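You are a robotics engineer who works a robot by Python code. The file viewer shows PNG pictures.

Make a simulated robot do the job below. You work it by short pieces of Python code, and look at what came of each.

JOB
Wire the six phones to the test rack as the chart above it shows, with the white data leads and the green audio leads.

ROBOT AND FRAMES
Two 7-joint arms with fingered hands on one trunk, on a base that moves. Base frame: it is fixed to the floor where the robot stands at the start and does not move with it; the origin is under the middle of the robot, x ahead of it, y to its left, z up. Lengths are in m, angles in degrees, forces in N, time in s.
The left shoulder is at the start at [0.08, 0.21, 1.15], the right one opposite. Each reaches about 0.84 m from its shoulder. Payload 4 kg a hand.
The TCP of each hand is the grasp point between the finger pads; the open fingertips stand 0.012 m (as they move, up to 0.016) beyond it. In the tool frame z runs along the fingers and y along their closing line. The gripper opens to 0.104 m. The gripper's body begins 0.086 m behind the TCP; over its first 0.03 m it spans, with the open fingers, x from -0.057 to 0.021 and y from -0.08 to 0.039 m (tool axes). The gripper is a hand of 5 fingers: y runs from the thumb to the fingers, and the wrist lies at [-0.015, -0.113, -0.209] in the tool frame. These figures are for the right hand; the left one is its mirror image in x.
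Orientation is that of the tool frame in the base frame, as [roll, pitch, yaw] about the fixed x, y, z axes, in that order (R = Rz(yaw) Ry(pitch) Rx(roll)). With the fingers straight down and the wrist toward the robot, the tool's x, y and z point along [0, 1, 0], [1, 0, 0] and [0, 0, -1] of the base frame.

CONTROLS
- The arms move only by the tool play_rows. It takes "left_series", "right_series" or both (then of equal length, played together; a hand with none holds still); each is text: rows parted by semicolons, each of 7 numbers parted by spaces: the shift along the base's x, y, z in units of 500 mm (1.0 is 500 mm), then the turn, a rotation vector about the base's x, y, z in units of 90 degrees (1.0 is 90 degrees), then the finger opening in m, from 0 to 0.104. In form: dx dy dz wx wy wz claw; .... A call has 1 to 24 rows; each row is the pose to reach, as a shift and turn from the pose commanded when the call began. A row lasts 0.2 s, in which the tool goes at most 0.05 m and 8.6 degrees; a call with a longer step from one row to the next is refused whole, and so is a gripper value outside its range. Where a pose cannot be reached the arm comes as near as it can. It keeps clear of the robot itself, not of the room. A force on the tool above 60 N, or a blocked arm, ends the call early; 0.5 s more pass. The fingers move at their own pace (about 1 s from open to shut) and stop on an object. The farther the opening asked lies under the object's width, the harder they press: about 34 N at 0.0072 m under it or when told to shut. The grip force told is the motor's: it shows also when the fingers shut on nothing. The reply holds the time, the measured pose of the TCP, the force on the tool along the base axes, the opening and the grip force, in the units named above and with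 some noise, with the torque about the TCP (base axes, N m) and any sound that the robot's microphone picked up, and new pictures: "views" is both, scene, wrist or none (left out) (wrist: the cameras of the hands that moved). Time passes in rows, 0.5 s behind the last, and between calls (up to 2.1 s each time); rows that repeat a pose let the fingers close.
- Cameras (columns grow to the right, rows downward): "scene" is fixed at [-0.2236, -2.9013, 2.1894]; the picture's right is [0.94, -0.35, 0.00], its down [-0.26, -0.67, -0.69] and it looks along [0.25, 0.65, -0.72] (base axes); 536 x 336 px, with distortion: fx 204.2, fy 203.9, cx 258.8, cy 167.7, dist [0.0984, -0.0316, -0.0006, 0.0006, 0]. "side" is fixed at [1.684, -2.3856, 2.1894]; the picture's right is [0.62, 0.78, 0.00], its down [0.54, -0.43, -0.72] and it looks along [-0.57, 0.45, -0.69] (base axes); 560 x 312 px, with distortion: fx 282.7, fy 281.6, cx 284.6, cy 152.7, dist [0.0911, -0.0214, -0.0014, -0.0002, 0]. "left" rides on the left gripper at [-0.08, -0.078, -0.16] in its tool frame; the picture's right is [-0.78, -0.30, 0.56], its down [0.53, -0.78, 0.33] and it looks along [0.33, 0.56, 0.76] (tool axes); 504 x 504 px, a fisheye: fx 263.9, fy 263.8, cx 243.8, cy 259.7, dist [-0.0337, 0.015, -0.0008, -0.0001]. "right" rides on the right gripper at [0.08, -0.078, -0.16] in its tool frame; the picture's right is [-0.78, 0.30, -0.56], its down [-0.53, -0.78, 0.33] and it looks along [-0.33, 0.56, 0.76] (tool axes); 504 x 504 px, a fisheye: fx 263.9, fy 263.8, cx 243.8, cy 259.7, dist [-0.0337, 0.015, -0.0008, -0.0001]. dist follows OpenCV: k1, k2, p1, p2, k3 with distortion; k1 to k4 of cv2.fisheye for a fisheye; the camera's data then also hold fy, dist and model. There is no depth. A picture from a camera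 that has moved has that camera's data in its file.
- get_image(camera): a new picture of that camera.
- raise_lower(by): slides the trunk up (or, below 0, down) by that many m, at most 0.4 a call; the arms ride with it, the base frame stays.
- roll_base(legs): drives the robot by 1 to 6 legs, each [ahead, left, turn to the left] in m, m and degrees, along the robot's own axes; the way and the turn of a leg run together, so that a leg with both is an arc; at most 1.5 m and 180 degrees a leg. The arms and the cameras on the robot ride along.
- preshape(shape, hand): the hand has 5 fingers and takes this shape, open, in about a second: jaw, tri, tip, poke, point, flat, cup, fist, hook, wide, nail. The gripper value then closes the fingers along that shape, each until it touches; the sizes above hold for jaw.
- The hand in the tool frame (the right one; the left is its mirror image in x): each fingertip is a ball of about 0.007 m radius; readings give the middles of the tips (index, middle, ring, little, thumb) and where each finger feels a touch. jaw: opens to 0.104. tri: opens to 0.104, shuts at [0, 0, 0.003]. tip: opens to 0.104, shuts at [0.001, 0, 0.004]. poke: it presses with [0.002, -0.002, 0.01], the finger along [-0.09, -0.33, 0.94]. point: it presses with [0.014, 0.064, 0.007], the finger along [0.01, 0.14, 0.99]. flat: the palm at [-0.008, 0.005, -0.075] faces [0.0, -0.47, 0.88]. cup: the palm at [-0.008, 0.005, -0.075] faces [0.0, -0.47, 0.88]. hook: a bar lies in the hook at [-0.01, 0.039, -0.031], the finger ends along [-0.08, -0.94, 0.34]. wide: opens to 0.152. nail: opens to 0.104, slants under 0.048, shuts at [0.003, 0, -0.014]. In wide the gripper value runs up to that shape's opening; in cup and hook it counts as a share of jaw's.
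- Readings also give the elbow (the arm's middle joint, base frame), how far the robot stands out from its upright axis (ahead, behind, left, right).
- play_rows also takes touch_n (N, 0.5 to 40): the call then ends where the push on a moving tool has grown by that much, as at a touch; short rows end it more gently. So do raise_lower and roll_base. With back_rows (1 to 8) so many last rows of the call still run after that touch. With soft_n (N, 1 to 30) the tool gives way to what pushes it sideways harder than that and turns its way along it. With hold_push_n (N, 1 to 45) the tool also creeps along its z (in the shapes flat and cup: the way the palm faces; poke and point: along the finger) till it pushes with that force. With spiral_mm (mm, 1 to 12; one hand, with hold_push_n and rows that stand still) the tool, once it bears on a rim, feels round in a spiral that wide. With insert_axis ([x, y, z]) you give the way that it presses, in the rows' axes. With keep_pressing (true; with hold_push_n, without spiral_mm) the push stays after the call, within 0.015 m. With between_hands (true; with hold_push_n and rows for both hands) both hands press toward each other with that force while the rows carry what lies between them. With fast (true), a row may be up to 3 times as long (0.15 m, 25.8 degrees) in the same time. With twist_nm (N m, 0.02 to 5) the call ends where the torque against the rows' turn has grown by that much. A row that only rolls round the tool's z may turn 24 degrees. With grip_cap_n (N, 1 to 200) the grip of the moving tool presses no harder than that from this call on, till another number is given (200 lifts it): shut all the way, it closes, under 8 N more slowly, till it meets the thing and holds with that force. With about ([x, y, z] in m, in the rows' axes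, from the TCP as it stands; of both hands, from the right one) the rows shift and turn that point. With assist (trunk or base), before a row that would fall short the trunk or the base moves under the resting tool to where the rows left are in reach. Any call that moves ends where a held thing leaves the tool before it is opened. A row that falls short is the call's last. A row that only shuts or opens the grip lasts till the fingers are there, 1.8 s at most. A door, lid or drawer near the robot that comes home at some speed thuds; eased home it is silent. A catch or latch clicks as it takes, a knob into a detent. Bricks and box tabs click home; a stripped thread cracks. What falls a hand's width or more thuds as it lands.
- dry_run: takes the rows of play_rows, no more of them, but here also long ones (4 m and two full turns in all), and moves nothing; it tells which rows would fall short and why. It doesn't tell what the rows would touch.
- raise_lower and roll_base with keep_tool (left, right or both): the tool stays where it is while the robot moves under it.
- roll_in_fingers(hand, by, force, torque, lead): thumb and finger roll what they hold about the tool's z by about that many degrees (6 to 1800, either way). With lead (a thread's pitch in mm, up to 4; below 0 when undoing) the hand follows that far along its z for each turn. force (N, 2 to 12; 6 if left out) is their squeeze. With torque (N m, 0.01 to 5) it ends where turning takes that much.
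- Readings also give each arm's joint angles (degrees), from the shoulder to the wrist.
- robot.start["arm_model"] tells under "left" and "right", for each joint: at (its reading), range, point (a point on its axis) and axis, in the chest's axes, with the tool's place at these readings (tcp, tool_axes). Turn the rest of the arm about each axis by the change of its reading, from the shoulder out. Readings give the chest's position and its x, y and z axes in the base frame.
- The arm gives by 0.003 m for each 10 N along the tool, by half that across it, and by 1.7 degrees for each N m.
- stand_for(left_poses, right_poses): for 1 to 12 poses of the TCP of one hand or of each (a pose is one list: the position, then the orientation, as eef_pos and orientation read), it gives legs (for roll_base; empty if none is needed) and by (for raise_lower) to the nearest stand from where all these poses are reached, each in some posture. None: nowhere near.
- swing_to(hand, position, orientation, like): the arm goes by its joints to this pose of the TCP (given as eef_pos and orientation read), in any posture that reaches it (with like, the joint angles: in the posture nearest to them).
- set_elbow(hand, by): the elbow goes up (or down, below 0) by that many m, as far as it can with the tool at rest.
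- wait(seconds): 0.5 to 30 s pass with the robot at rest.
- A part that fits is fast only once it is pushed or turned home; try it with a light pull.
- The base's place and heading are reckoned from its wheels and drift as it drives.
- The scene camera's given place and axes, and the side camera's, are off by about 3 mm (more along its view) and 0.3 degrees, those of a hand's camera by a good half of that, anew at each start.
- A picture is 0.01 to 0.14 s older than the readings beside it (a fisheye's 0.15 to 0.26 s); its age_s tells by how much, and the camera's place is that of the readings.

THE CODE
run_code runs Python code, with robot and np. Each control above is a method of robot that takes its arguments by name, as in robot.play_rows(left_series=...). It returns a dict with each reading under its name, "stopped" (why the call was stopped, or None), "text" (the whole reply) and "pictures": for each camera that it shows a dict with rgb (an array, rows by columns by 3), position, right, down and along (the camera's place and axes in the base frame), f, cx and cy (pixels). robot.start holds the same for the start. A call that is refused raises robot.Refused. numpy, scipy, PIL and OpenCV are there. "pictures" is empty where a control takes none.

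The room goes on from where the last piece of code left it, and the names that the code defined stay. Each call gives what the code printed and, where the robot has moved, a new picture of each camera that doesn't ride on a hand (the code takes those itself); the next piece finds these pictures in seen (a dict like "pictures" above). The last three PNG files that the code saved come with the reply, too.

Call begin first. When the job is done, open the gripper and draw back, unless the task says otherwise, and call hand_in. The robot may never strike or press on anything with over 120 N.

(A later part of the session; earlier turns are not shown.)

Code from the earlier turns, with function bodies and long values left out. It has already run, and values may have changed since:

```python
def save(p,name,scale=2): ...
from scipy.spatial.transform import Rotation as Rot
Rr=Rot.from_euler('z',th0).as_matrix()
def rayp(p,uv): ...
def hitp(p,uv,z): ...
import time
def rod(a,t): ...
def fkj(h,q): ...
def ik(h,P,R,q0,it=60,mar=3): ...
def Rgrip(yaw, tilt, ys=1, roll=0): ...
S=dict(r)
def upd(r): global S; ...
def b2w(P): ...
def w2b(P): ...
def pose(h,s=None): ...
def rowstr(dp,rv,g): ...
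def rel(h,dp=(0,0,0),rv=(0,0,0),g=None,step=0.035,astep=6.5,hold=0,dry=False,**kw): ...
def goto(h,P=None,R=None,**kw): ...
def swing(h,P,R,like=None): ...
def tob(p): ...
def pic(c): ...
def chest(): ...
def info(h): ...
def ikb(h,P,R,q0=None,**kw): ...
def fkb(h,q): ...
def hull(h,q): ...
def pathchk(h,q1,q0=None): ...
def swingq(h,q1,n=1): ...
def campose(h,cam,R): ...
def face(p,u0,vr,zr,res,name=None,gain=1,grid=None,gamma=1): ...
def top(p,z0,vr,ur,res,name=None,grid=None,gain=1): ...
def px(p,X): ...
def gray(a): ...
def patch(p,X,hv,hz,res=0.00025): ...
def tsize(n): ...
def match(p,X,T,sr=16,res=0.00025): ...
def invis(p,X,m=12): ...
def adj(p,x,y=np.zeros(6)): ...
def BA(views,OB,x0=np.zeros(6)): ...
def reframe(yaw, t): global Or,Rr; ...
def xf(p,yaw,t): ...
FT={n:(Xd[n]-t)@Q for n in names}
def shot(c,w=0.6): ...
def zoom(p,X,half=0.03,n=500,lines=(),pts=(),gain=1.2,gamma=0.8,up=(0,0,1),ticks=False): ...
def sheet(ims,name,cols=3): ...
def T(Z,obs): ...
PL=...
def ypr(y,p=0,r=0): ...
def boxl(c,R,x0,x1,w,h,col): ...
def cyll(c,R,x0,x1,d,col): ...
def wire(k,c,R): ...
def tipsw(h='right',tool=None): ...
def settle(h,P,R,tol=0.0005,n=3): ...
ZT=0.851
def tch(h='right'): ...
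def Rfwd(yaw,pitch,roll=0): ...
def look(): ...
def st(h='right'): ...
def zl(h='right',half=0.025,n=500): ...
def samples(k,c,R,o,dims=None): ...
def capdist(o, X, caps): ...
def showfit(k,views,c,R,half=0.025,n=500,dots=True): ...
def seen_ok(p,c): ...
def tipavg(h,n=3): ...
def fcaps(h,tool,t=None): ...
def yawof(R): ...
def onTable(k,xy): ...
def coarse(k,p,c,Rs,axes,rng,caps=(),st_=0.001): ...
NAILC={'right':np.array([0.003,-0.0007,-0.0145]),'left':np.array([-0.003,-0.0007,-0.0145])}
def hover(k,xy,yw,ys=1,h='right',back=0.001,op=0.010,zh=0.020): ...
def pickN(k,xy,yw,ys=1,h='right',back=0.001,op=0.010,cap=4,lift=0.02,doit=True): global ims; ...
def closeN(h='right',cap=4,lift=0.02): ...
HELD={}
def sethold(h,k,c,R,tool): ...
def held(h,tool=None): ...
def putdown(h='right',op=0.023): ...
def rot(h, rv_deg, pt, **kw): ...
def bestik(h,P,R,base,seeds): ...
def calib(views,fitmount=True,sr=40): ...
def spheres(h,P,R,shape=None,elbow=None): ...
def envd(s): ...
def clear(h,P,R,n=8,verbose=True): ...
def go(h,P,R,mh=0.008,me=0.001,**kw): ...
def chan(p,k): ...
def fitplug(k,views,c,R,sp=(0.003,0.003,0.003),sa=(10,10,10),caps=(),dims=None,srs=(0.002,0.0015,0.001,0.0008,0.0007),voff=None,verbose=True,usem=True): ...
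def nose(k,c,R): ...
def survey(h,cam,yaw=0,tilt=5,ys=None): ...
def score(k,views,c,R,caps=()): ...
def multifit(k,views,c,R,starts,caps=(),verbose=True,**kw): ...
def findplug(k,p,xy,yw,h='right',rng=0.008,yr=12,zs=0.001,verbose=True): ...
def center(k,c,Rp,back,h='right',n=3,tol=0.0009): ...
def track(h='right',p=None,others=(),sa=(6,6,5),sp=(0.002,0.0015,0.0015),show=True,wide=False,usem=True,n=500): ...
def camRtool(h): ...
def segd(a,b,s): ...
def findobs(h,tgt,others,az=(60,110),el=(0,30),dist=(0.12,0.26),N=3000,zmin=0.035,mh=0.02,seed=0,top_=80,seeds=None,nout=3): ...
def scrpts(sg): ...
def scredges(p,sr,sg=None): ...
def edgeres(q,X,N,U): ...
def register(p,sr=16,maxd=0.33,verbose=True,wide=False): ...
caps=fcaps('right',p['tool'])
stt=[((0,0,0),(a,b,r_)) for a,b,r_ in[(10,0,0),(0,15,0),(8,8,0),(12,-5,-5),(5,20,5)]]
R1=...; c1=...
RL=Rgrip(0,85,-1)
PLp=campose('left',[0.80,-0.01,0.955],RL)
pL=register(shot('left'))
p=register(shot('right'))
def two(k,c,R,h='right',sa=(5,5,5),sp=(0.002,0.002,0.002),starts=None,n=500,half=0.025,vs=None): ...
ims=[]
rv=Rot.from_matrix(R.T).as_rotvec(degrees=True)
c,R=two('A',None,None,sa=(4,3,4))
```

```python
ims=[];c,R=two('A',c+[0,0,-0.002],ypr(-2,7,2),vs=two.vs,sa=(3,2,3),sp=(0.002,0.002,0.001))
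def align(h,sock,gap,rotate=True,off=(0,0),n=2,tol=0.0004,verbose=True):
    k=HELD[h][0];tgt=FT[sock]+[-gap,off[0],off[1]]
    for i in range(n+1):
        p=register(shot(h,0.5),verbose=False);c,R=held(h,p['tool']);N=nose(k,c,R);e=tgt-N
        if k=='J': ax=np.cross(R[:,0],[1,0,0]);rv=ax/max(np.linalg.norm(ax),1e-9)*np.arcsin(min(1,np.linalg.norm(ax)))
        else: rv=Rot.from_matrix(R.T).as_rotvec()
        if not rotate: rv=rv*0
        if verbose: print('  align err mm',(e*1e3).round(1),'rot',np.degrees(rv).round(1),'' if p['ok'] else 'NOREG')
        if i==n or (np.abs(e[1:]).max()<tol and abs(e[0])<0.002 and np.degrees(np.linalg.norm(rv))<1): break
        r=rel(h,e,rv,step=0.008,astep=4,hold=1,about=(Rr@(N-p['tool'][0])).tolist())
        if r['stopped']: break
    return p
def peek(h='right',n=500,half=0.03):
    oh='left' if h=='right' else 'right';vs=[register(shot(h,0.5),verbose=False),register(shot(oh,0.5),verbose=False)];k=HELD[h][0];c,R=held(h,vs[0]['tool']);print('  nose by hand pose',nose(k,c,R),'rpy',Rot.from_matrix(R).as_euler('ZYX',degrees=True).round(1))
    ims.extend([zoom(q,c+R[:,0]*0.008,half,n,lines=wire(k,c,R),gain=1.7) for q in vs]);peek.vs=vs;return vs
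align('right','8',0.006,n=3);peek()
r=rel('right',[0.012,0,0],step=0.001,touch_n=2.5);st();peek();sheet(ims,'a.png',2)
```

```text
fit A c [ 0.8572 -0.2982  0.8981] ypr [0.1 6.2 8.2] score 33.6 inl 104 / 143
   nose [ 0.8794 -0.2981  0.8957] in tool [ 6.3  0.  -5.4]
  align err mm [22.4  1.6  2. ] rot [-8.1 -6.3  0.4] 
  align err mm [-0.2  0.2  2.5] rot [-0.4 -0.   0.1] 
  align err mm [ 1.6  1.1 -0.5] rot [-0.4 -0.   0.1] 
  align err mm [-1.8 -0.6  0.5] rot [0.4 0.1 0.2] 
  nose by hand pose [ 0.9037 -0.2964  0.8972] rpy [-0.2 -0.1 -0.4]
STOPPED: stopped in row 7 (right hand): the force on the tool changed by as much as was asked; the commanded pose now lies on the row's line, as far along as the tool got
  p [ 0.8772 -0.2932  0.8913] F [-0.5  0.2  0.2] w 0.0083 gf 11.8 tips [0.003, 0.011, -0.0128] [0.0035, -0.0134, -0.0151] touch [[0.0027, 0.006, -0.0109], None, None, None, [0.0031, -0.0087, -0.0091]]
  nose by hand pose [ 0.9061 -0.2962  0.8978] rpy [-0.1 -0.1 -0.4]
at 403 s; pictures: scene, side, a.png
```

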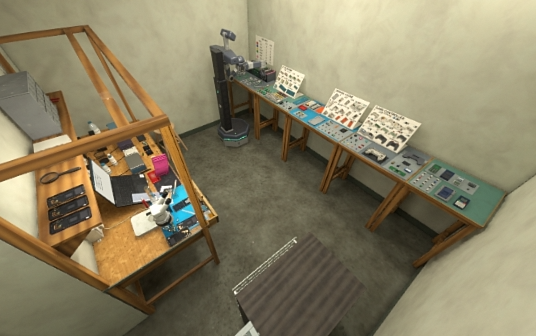

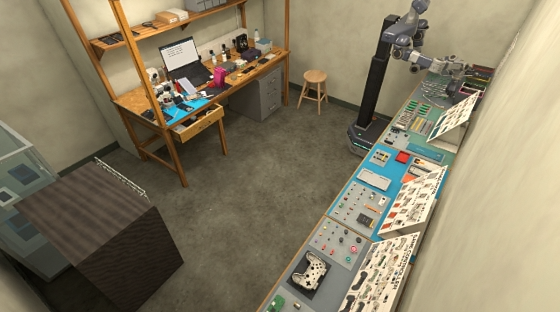

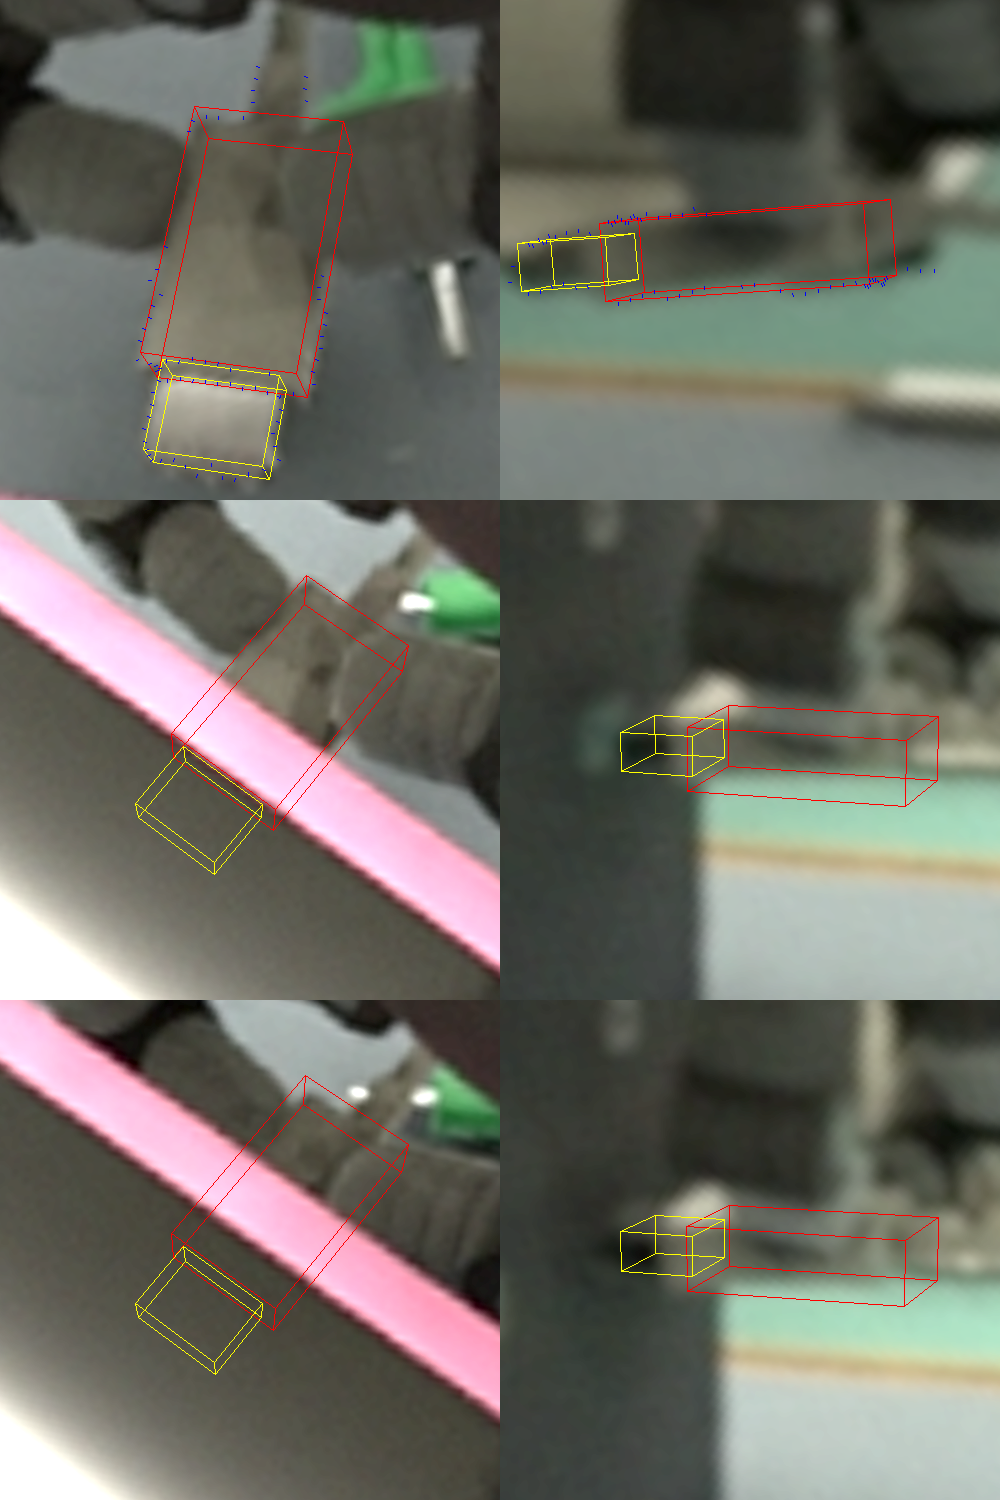

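```python
UAX=lambda:(Rr@np.array([1.,0,0])).tolist()
ims=[];r=rel('right',hold=3,hold_push_n=8,spiral_mm=4,insert_axis=UAX());print(r['text'].split('\n')[-1]);st();peek();sheet(ims,'a.png',2)
```

```text
STOPPED: stopped in row 4 (right hand): the held thing left the tool; the commanded pose is now the measured one
stopped in row 4 (right hand): the held thing left the tool; the commanded pose is now the measured one
  p [ 0.901  -0.2907  0.8906] F [-5.3 -0.4  0.5] w 0.0 gf 12.4 tips [0.0047, 0.003, -0.0141] [0.0024, -0.0064, -0.0143] touch None
  nose by hand pose [ 0.9271 -0.2955  0.8999] rpy [-2.6 -7.5  0. ]
at 413 s; pictures: scene, side, a.png
```

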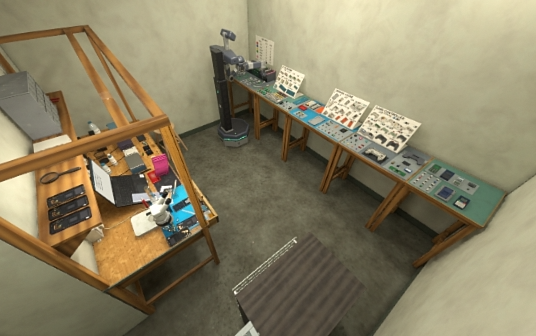

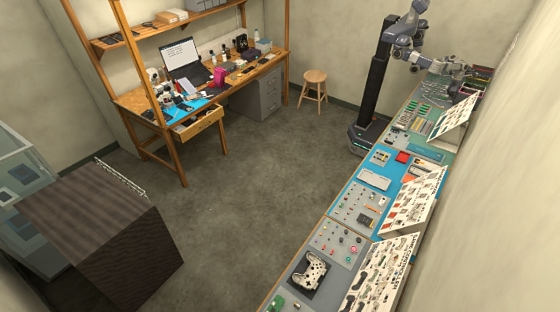

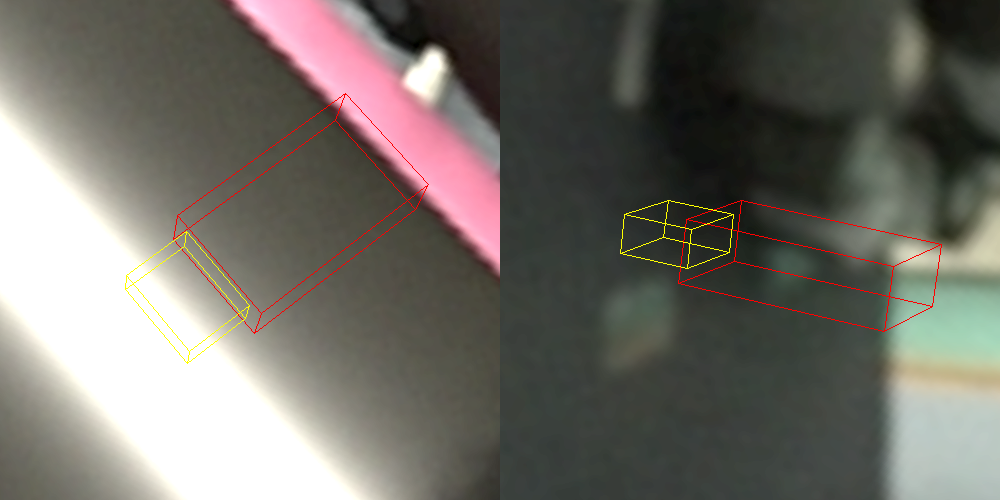

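```python
rel('right',[-0.05,0,0.01],step=0.01,g=0.02);go('right',[0.80,-0.31,0.97],Rgrip(0,0,-1));st()
p=register(shot('right'));pL=register(shot('left'));save(p,'r.png');save(pL,'l.png');top(p,ZT+0.004,(-0.15,-0.45),(0.92,0.62),0.0003,'a.png',0.02)
```

```text
p [ 0.8029 -0.3107  0.9702] F [ 0.2 -0.2 -0.4] w 0.0196 gf 0.0 tips [0.0014, 0.019, -0.0128] [0.0018, -0.018, -0.0153] touch None
reg right 0 34 dTCP mm [-0.  -2.1  2.2] drot [-0.   -0.   -0.23] med 0.03
reg left 12 0 dTCP mm [ 0.  -0.1  0.2] drot [-0.03 -0.01  0.04] med 0.34
at 417 s; pictures: scene, side, r.png, l.png, a.png
```

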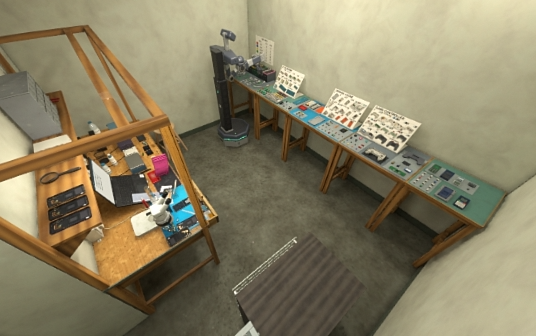

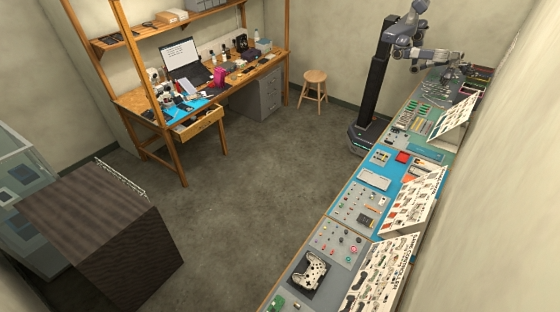

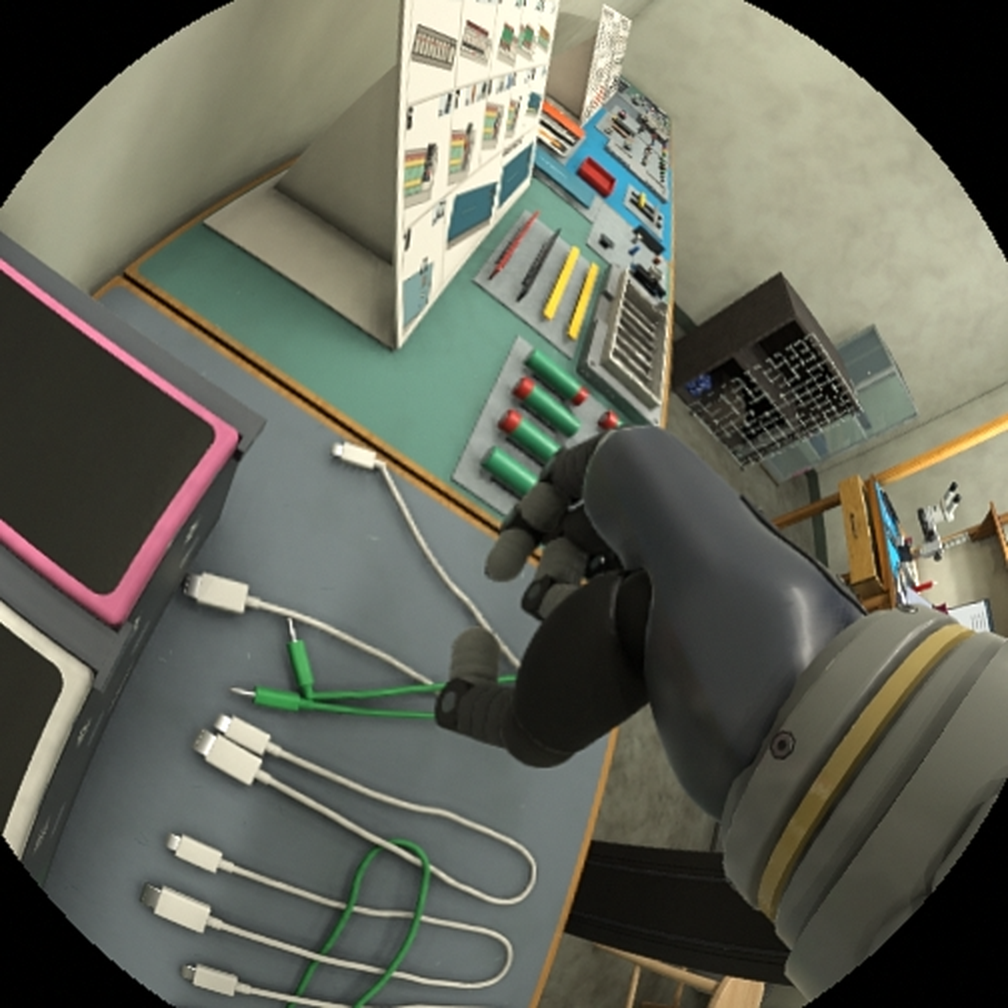

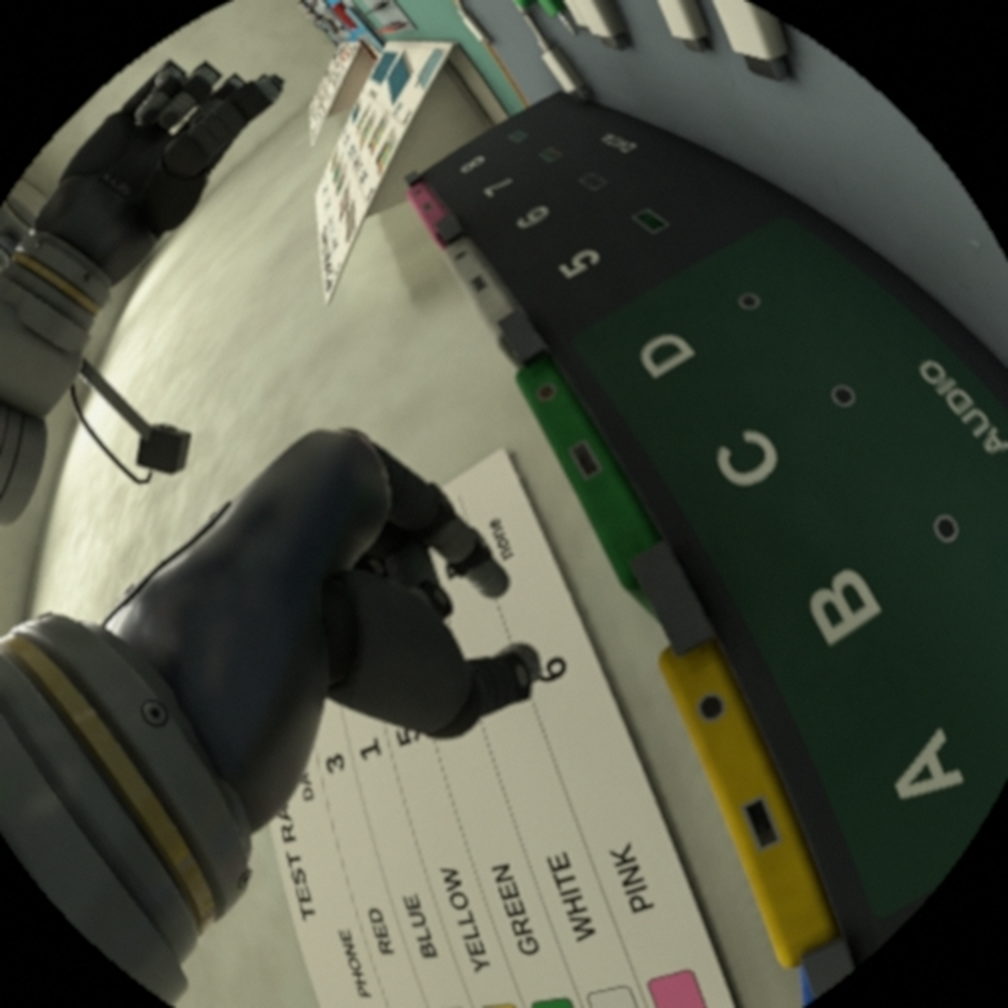

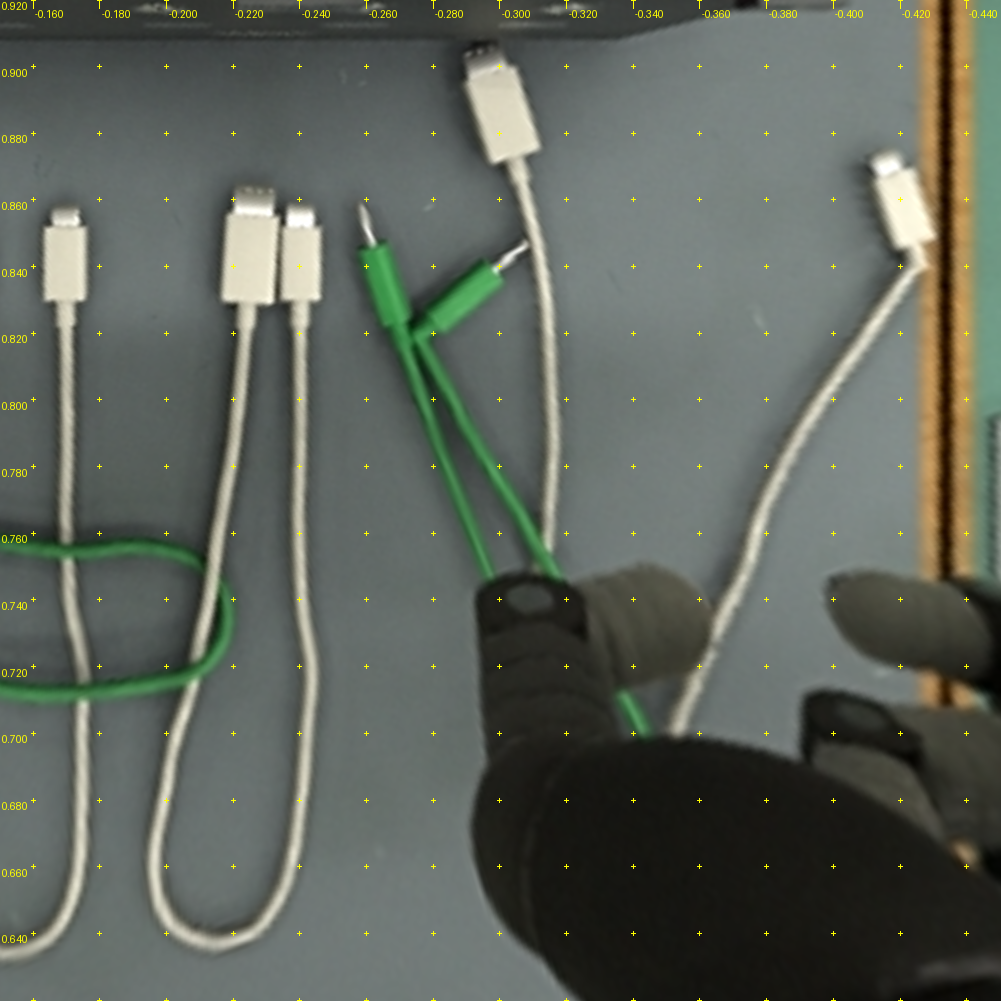

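```python
YSG={'right':-1,'left':1};YST={'right':1,'left':-1};OTH={'left':'right','right':'left'}
TIPC=np.array([0,-0.0005,0.0033]);TILT=48
def giverpose(g,H,Rp,back=0.019):
    R=Rp@Rgrip(0,0,YSG[g]);return H-Rp[:,0]*back-R@(NAILC[g]+[0,0,0.0045]),R
def takerpose(t,H,Rp,back=0.0):
    R=Rp@ypr(0,0,180)@Rgrip(0,TILT,YST[t]);return H-Rp[:,0]*back-R@TIPC,R
def sdist(a,b): return (np.linalg.norm(a[:,None,:3]-b[None,:,:3],axis=2)-a[:,None,3]-b[None,:,3]).min()
rg=np.random.default_rng(1);res_=[];t0=time.time()
qg0=[24,70,-95,95,60,-90,124];qt0=[10,20,-10,100,50,-50,-100]
while time.time()-t0<25:
    H=np.array([rg.uniform(0.74,0.86),rg.uniform(-0.28,-0.15),rg.uniform(1.03,1.12)]);a=(rg.uniform(-50,0),rg.uniform(-25,25),rg.uniform(60,130));Rp=ypr(*a)
    Pg,Rg=giverpose('right',H,Rp);Pt,Rt=takerpose('left',H,Rp)
    qg,e1,m1,p1=ikb('right',Pg,Rg,qg0,it=30)
    if e1>0.002: continue
    qt,e2,m2,p2=ikb('left',Pt,Rt,qt0,it=30)
    if e2>0.002: continue
    ev=min(min(envd(spheres('right',Pg,Rg,'nail',p1[3])).values()),min(envd(spheres('left',Pt,Rt,'tip',p2[3])).values()))
    res_.append((min(m1,m2),ev,H,np.round(a),qg.round(),qt.round()))
res_.sort(key=lambda a:-min(a[0],a[1]*600))
for r_ in res_[:12]: print(round(r_[0]),round(r_[1],3),r_[2].round(2),r_[3],r_[4],r_[5])
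print(len(res_))
```

```text
42 0.071 [ 0.85 -0.24  1.1 ] [ -8.   5. 110.] [ 46.  50. -60.  93. 107. -70. 130.] [ -1.  13.  -7. 104.  91. -44. -82.]
38 0.077 [ 0.81 -0.25  1.07] [ -3.   7. 101.] [ 50.  54. -67.  95. 108. -77. 131.] [  -2.   -1.  -13.  107.  110.  -29. -103.]
43 0.064 [ 0.81 -0.27  1.09] [-11. -23. 122.] [ 58.  34. -64.  97. 108. -68.  91.] [  -2.   10.  -10.   99.  110.  -52. -129.]
40 0.063 [ 0.81 -0.2   1.12] [-19. -17. 125.] [ 50.  30. -66. 107.  93. -51. 110.] [   9.   18.   -7.  101.  105.  -69. -106.]
38 0.08 [ 0.84 -0.18  1.11] [ -4.   3. 108.] [ 36.  53. -59.  93. 104. -67. 134.] [  6.  10.  -5. 109.  95. -47. -83.]
37 0.086 [ 0.78 -0.26  1.07] [ -1.   5. 100.] [ 56.  54. -69. 100. 110. -78. 129.] [   3.   -6.  -24.  110.  119.  -25. -118.]
37 0.07 [ 0.82 -0.26  1.04] [ -5.  21. 110.] [ 52.  46. -67.  91. 113. -77. 134.] [ -4.   6. -11. 110.  68. -37. -57.]
35 0.07 [ 0.8  -0.25  1.05] [-6. 10. 98.] [ 53.  54. -70.  99. 105. -75. 137.] [   0.   -3.  -16.  106.  115.  -32. -105.]
35 0.074 [ 0.8  -0.26  1.09] [-11.   6. 124.] [ 61.  30. -66. 103. 108. -70. 121.] [  0.  13. -12. 112.  74. -52. -72.]
35 0.067 [ 0.79 -0.24  1.05] [-2.  8. 93.] [ 51.  59. -71. 100. 106. -78. 137.] [  16.  -11.  -32.  107.  129.  -32. -123.]
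34 0.069 [ 0.81 -0.27  1.04] [ -1.  15. 107.] [ 54.  49. -68.  90. 114. -81. 127.] [ -6.  -1. -14. 109.  83. -25. -78.]
33 0.057 [ 0.83 -0.24  1.06] [-16.   5. 105.] [ 51.  44. -66. 102.  93. -66. 139.] [  0.  11.  -6.  96. 107. -52. -94.]
255
at 417 s; pictures: none, as the robot has not moved
```

```python
def shiftp(p,d):
    q=adj(p,np.zeros(6),np.r_[d,0,0,0]);q['tool']=(p['tool'][0]+d,p['tool'][1]);return q
def center(k,c,Rp,back,h='right',n=3,tol=(0.001,0.0012)):
    for i in range(n+1):
        p=shot(h,0.5);dz=ZT-0.0069-p['tool'][0][2];p=shiftp(p,np.array([0,0,np.clip(dz,-0.001,0.003)]))
        c,Rp=findplug(k,p,c[:2],yawof(Rp),h,rng=0.005,yr=4,zs=0.0006,verbose=False);P,R=p['tool']
        e=(c-ypr(yawof(Rp))@[back,0,0]-P)@R-NAILC[h];print('  offset mm',(e*1e3).round(1),'yaw',round(yawof(Rp),1),'dz',round(dz*1e3,1))
        if (np.abs(e[:2])<tol).all() or i==n: break
        d=R@[e[0],e[1],0];d[2]=0;rel(h,d*0.85,hold=1)
    ims.extend(showfit(k,[p],c,Rp));sethold(h,k,c,Rp,p['tool']);return c,Rp,e
def cageback(k): return PL[k]['L']/2+0.0062
def toCage(h,k,xy,yw,ys=None,op=0.015,back=None,rng=0.008,yr=12):
    global ims
    ims=[];ys=ys or YSG[h];back=back or cageback(k)
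    if S[h+'_shape']!='nail': upd(robot.preshape(shape='nail',hand=h))
    op=op-PL[k]['W']
    P,R=hover(k,xy,yw,ys,h,back,op,0.04)
    p=shot(h);c,Rp=findplug(k,p,xy,yw,h,rng=rng,yr=yr,zs=0.0015);ims+=showfit(k,[p],c,Rp)
    hover(k,c[:2],yawof(Rp),ys,h,back,op,0.02)
    p=shot(h);c,Rp=findplug(k,p,c[:2],yawof(Rp),h,rng=0.005,yr=4,zs=0.0015)
    P,R=p['tool'];e=(c-ypr(yawof(Rp))@[back,0,0]-P)@R-NAILC[h];d=R@[e[0],e[1],0];d[2]=-0.003;rel(h,d)
    r=rel(h,[0,0,-0.02],step=0.002,touch_n=3);st(h)
    c,Rp,e=center(k,c,Rp,back,h);ims.append(zoom(shot(h,0.5),c-Rp[:,0]*back,0.06,500));sheet(ims,'a.png');return c,Rp,e
def closeCage(h,cap=12,lift=0.03,push=3):
    global ims
    ims=[];rel(h,hold=2,hold_push_n=push);st(h);rel(h,g=0,hold=4,hold_push_n=push,grip_cap_n=5);st(h);rel(h,hold=2,grip_cap_n=cap);zl(h,0.035)
    r=rel(h,[0,0,lift],step=0.006,hold=1);st(h);p=zl(h,0.035);sheet(ims,'a.png');return p
go('left',[0.92,0.03,1.10],Rgrip(0,75,-1))
c,R,e=toCage('right','A',[0.8835,-0.3005],14)
```

```text
clear right {'rack': 0.017}
fit A c [ 0.8852 -0.2961  0.8556] ypr [17.4  1.3  0.5] score 11.9 inl 60 / 64
  clear right {'rack': 0.014, 'table': 0.011}
fit A c [ 0.8865 -0.2948  0.855 ] ypr [23.2  1.6  0.4] score 6.1 inl 23 / 33
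STOPPED: stopped in row 7 (right hand): the force on the tool changed by as much as was asked; the commanded pose now lies on the row's line, as far along as the tool got
  p [ 0.8649 -0.3053  0.8437] F [0.2 0.  0.9] w 0.0147 gf 0.0 tips [0.0029, 0.0151, -0.0147] [0.0022, -0.015, -0.0151] touch [[0.007, 0.0132, -0.0067], None, None, None, None]
  offset mm [-3.5 -5.4  3.7] yaw 16.9 dz 0.6
  offset mm [2.2 1.5 3.7] yaw 18.2 dz 0.4
  offset mm [0.2 0.4 3.8] yaw 12.3 dz 1.3
at 428 s; pictures: scene, side, a.png
```

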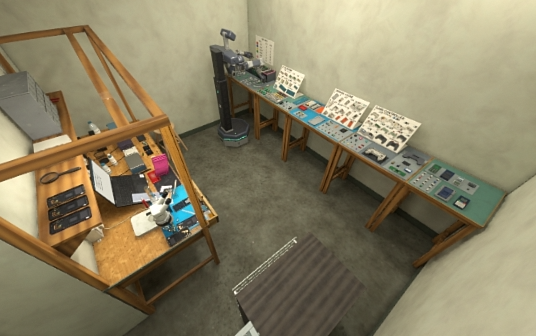

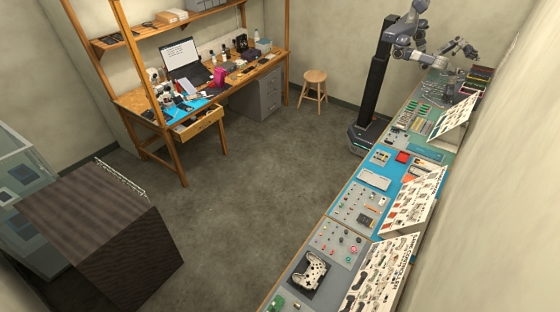

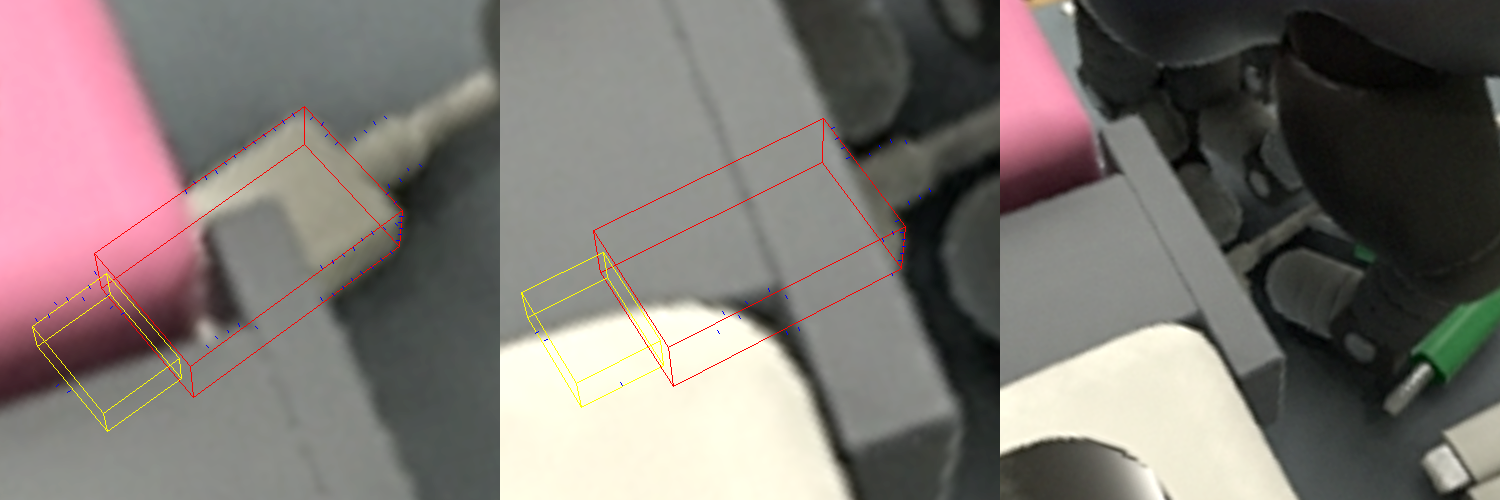

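```python
closeCage('right',lift=0.02)
go('right',[0.80,-0.30,0.93],Rgrip(10,0,-1),step=0.012);st()
p=shot('right');p['abs']=True;c,R=track(p=p,wide=True);sheet(ims,'a.png');save(p,'r.png')
```

```text
p [ 0.8625 -0.3033  0.8442] F [-0.5  0.3  1.8] w 0.0161 gf 0.1 tips [0.0041, 0.0145, -0.0143] [0.0022, -0.015, -0.0151] touch [[0.0069, 0.0164, -0.007], None, None, None, [0.0002, -0.0129, -0.0067]]
  p [ 0.8629 -0.3032  0.8429] F [ 0.3 -1.   3.8] w 0.0003 gf 4.9 tips [0.004, 0.0053, -0.0124] [0.0029, -0.0067, -0.014] touch [[0.0071, 0.0076, -0.006], None, None, None, [0.0, -0.0027, -0.0069]]
  p [ 0.8615 -0.3022  0.863 ] F [ 0.   0.5 -0.4] w 0.0003 gf 5.4 tips [0.0037, 0.0045, -0.0132] [0.0032, -0.008, -0.0144] touch None
  p [ 0.8022 -0.3023  0.929 ] F [0.2 0.1 0.4] w 0.0003 gf 5.7 tips [0.0037, 0.0045, -0.0132] [0.0017, -0.0082, -0.0154] touch None
fit A c [ 0.8244 -0.2957  0.9388] ypr [  2.4  11.8 -28.7] score 15.4 inl 57 / 71
   in tool mm [23.2 -2.6 -9.9] nose [ 0.8462 -0.2948  0.9342]
at 437 s; pictures: scene, side, a.png, r.png
```

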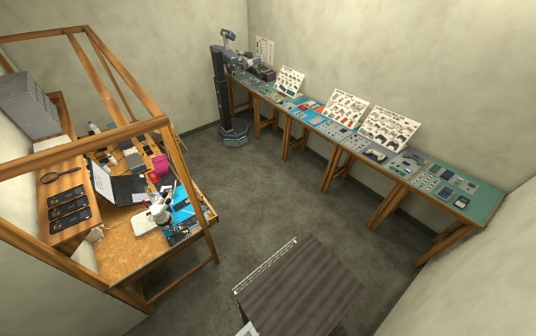

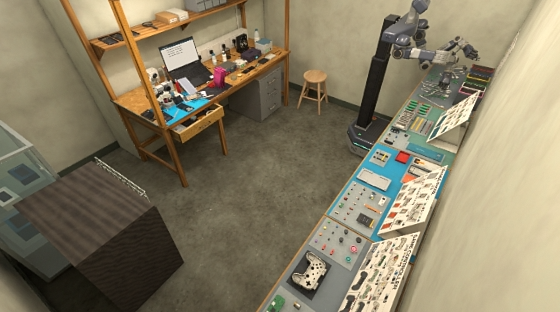

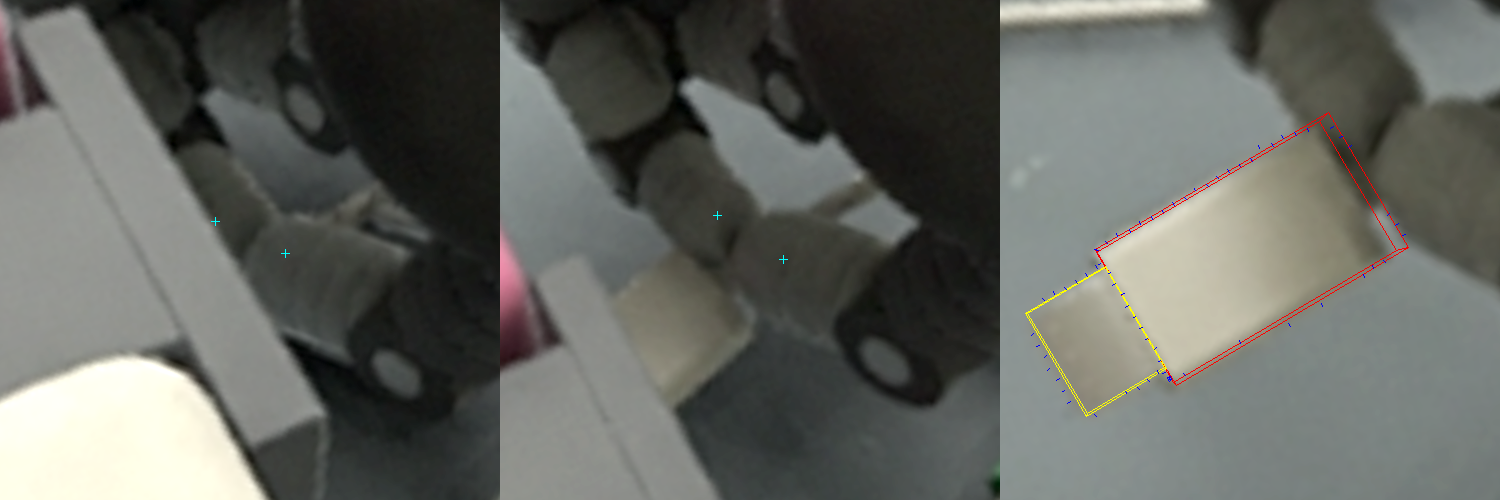

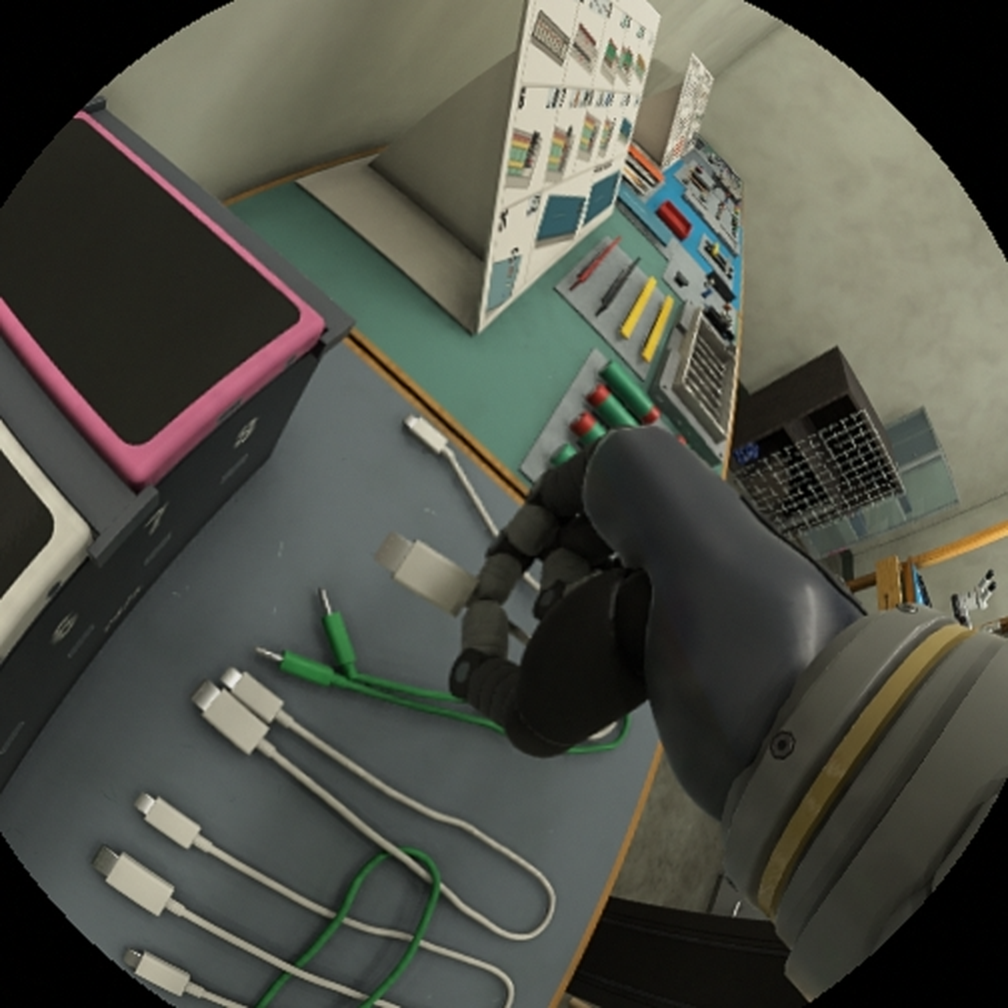

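```python
def toolfor(h,c,R):
    k,ct,Rt=HELD[h];Rtool=R@Rt.T;return np.array(c)-Rtool@ct,Rtool
H=np.array([0.81,-0.25,1.07]);Rp=ypr(-5,0,95)
go('right',[0.79,-0.29,1.0],Rgrip(5,0,-1,45),step=0.02);info('right')
Pg,Rg=toolfor('right',H,Rp);go('right',Pg,Rg,step=0.02);info('right')
Pt,Rt=takerpose('left',H,Rp);app=Rp[:,2]*-1
go('left',Pt+app*0.09,Rt,g=0.028);info('left')
go('left',Pt+app*0.035,Rt,g=0.028,mh=0.0);info('left')
p=shot('right');pL=shot('left');save(p,'r.png');save(pL,'l.png')
c,R=held('right');sheet([zoom(q,c,0.04,700,lines=wire('A',c,R),pts=tipsw('left'),gain=1.5) for q in(p,pL)],'a.png')
```

```text
right p [ 0.7888 -0.2891  1.    ] z [-0.06   0.702 -0.71 ] y [ 0.06  -0.707 -0.705] q [38.2, 94.2, -88.6, 95.5, 99.1, -84.8, 141.1] elb [ 0.63 -0.62  1.22] F [0.3 0.1 0.4] w 0.0003 gf 5.5
right p [ 0.7909 -0.2331  1.074 ] z [0.28  0.791 0.545] y [ 0.174  0.516 -0.839] q [70.7, 37.5, -87.5, 106.5, 109.5, -47.5, 114.0] elb [ 0.45 -0.59  0.97] F [-0.3 -0.3  0. ] w 0.0003 gf 5.6
left p [ 0.8166 -0.159   1.079 ] z [ 0.688 -0.723 -0.061] y [-0.005 -0.089  0.996] q [1.9, -0.7, 0.5, 101.6, 124.5, -51.2, -108.5] elb [0.39 0.01 0.9 ] F [ 0.1 -0.8 -0.6] w 0.0276 gf 0.1
  clear left {'hand': 0.015}
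left p [ 0.8116 -0.2137  1.0739] z [ 0.679 -0.732 -0.054] y [-0.011 -0.083  0.996] q [-3.6, -1.0, -5.4, 100.4, 130.1, -43.7, -119.2] elb [0.39 0.01 0.91] F [-0.8  0.4 -0.3] w 0.0276 gf 0.1
at 448 s; pictures: scene, side, r.png, l.png, a.png
```

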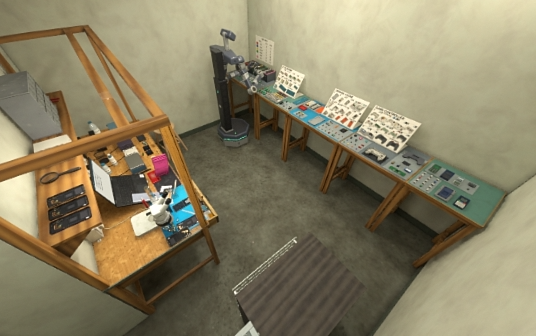

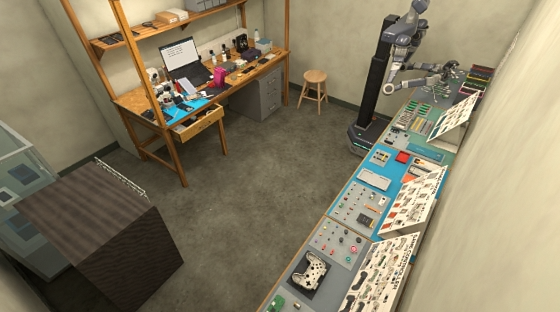

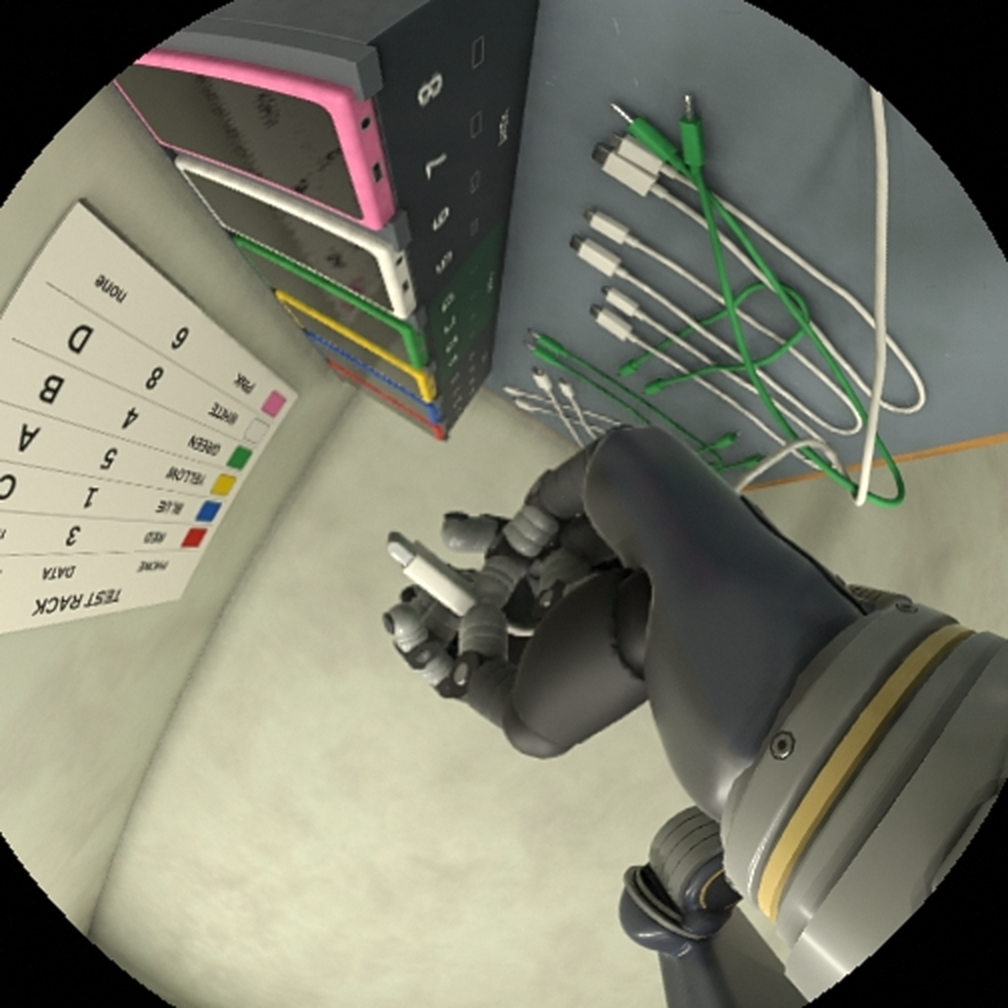

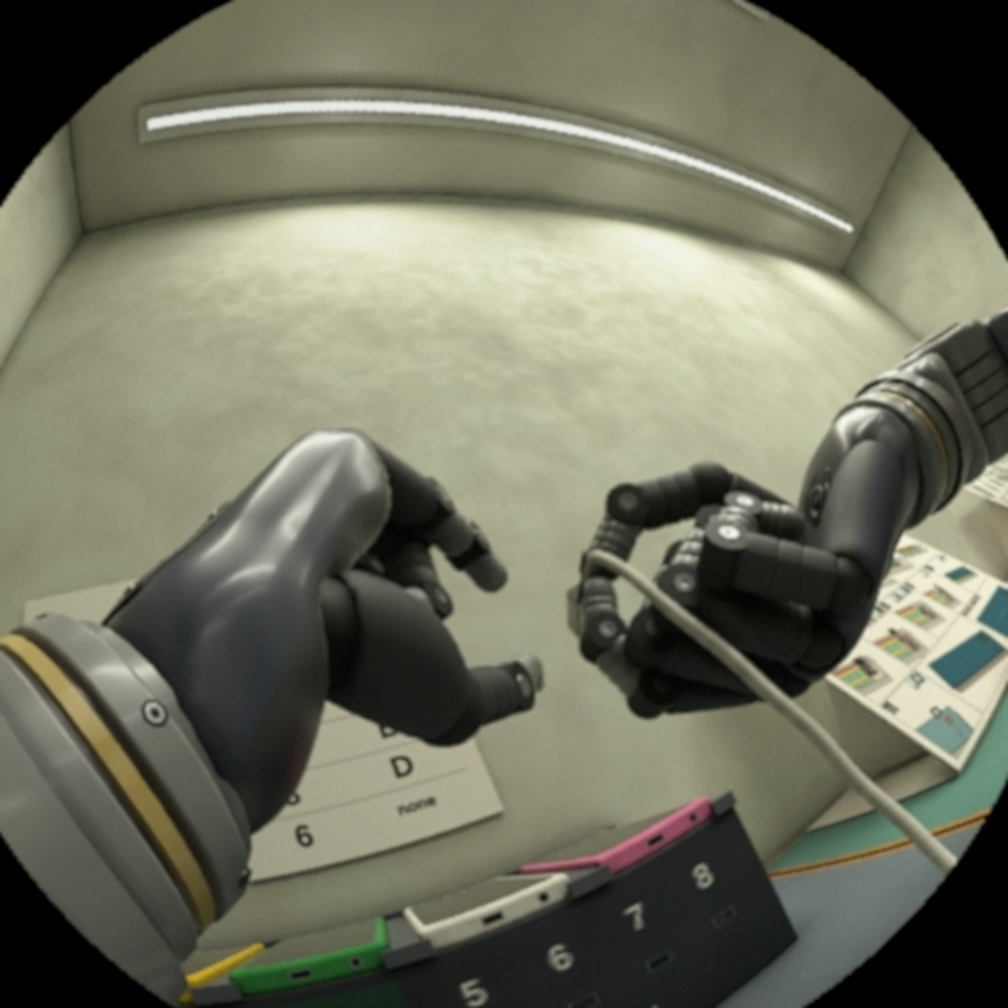

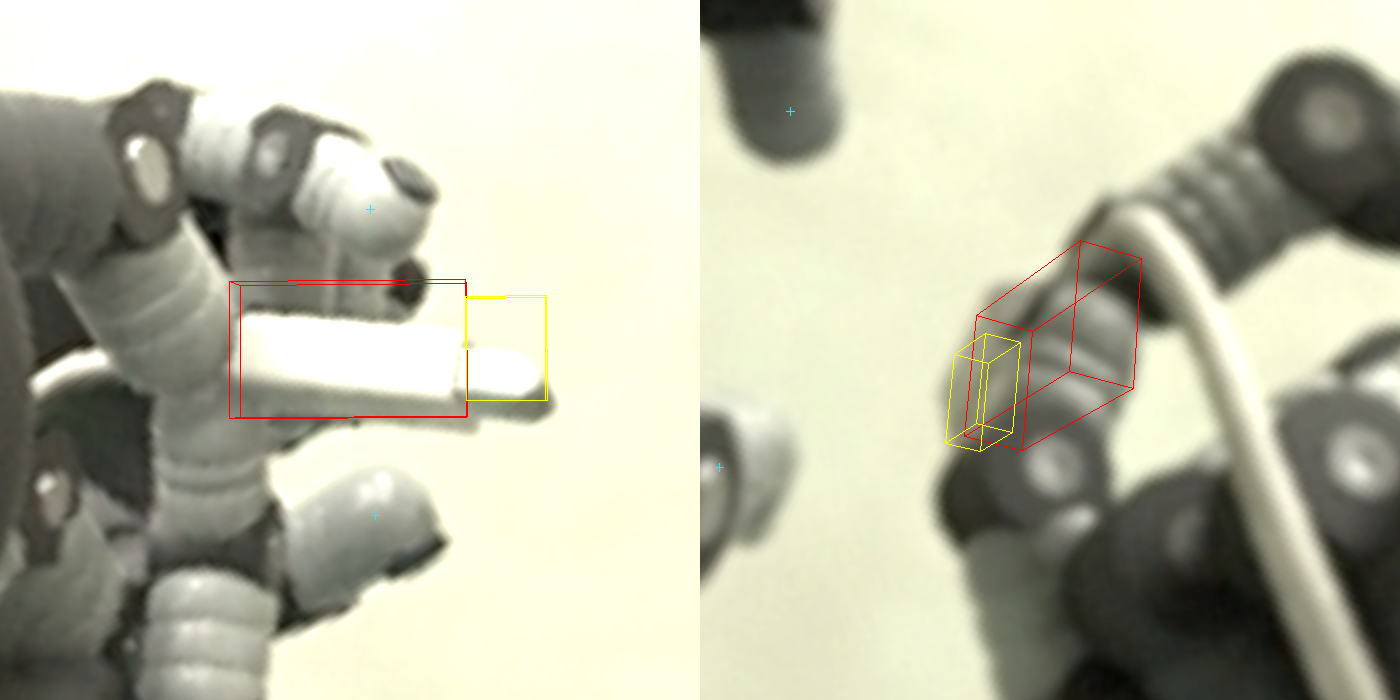

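```python
go('left',Pt+app*0.07,Rt,mh=0.0)
def rollfit(h,rolls,p=None,n=380,sa=(8,5,5)):
    p=p or shot(h,0.5);p['abs']=True;k=HELD[h][0];c,R=held(h,p['tool']);caps=fcaps(h,p['tool']);y,pi,r0=Rot.from_matrix(R).as_euler('ZYX',degrees=True)
    s,c,R=coarse(k,dict(p),c,[R],[R[:,1],R[:,2]],0.0,caps) if False else (0,c,R)
    c,R=multifit(k,[p],c,R,[((0,0,0),(0,0,a)) for a in rolls],caps,sp=(0.002,0.0015,0.0015),sa=sa,srs=(0.003,0.002,0.0013,0.0008));sethold(h,k,c,R,p['tool']);ims.extend(showfit(k,[p],c,R,n=n));return c,R
ims=[];sethold('right','A',H+[0,0,-0.002],ypr(-5,3,-7),pose('right'));c,R=rollfit('right',[0,-10,10])
for i in range(3):
    rot('right',R[:,0]*-15,c,hold=1,grip_cap_n=25);st();c,R=rollfit('right',[0,15,-15,30])
    ims.append(zoom(shot('right',0.5),c,0.025,380))
sheet(ims,'a.png',4)
```

```text
clear left {'hand': 0.018}
fit A c [ 0.8091 -0.2499  1.0686] ypr [ -9.2   5.9 -12.3] score 18.4 inl 77 / 95
  p [ 0.7901 -0.2332  1.0693] F [-0.4  0.   0.1] w 0.0003 gf 17.8 tips [0.0042, 0.0041, -0.0133] [0.0035, -0.008, -0.0139] touch None
fit A c [ 0.8085 -0.2493  1.068 ] ypr [ -8.2   6.2 -30.1] score 18.4 inl 73 / 91
  p [ 0.7918 -0.2339  1.0664] F [ 0.4 -0.7 -1.2] w 0.0003 gf 25.1 tips [0.0042, 0.0041, -0.0133] [0.0031, -0.007, -0.0137] touch None
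fit A c [ 0.8094 -0.2481  1.0701] ypr [ -6.    6.3 -26.2] score 21.0 inl 64 / 76
  p [ 0.7915 -0.2347  1.0636] F [0.3 0.5 0.2] w 0.0003 gf 25.1 tips [0.0042, 0.0041, -0.0133] [0.0031, -0.007, -0.0137] touch None
fit A c [ 0.811  -0.2461  1.0694] ypr [ -3.9   7.9 -32.1] score 22.9 inl 69 / 89
at 460 s; pictures: scene, side, a.png
```

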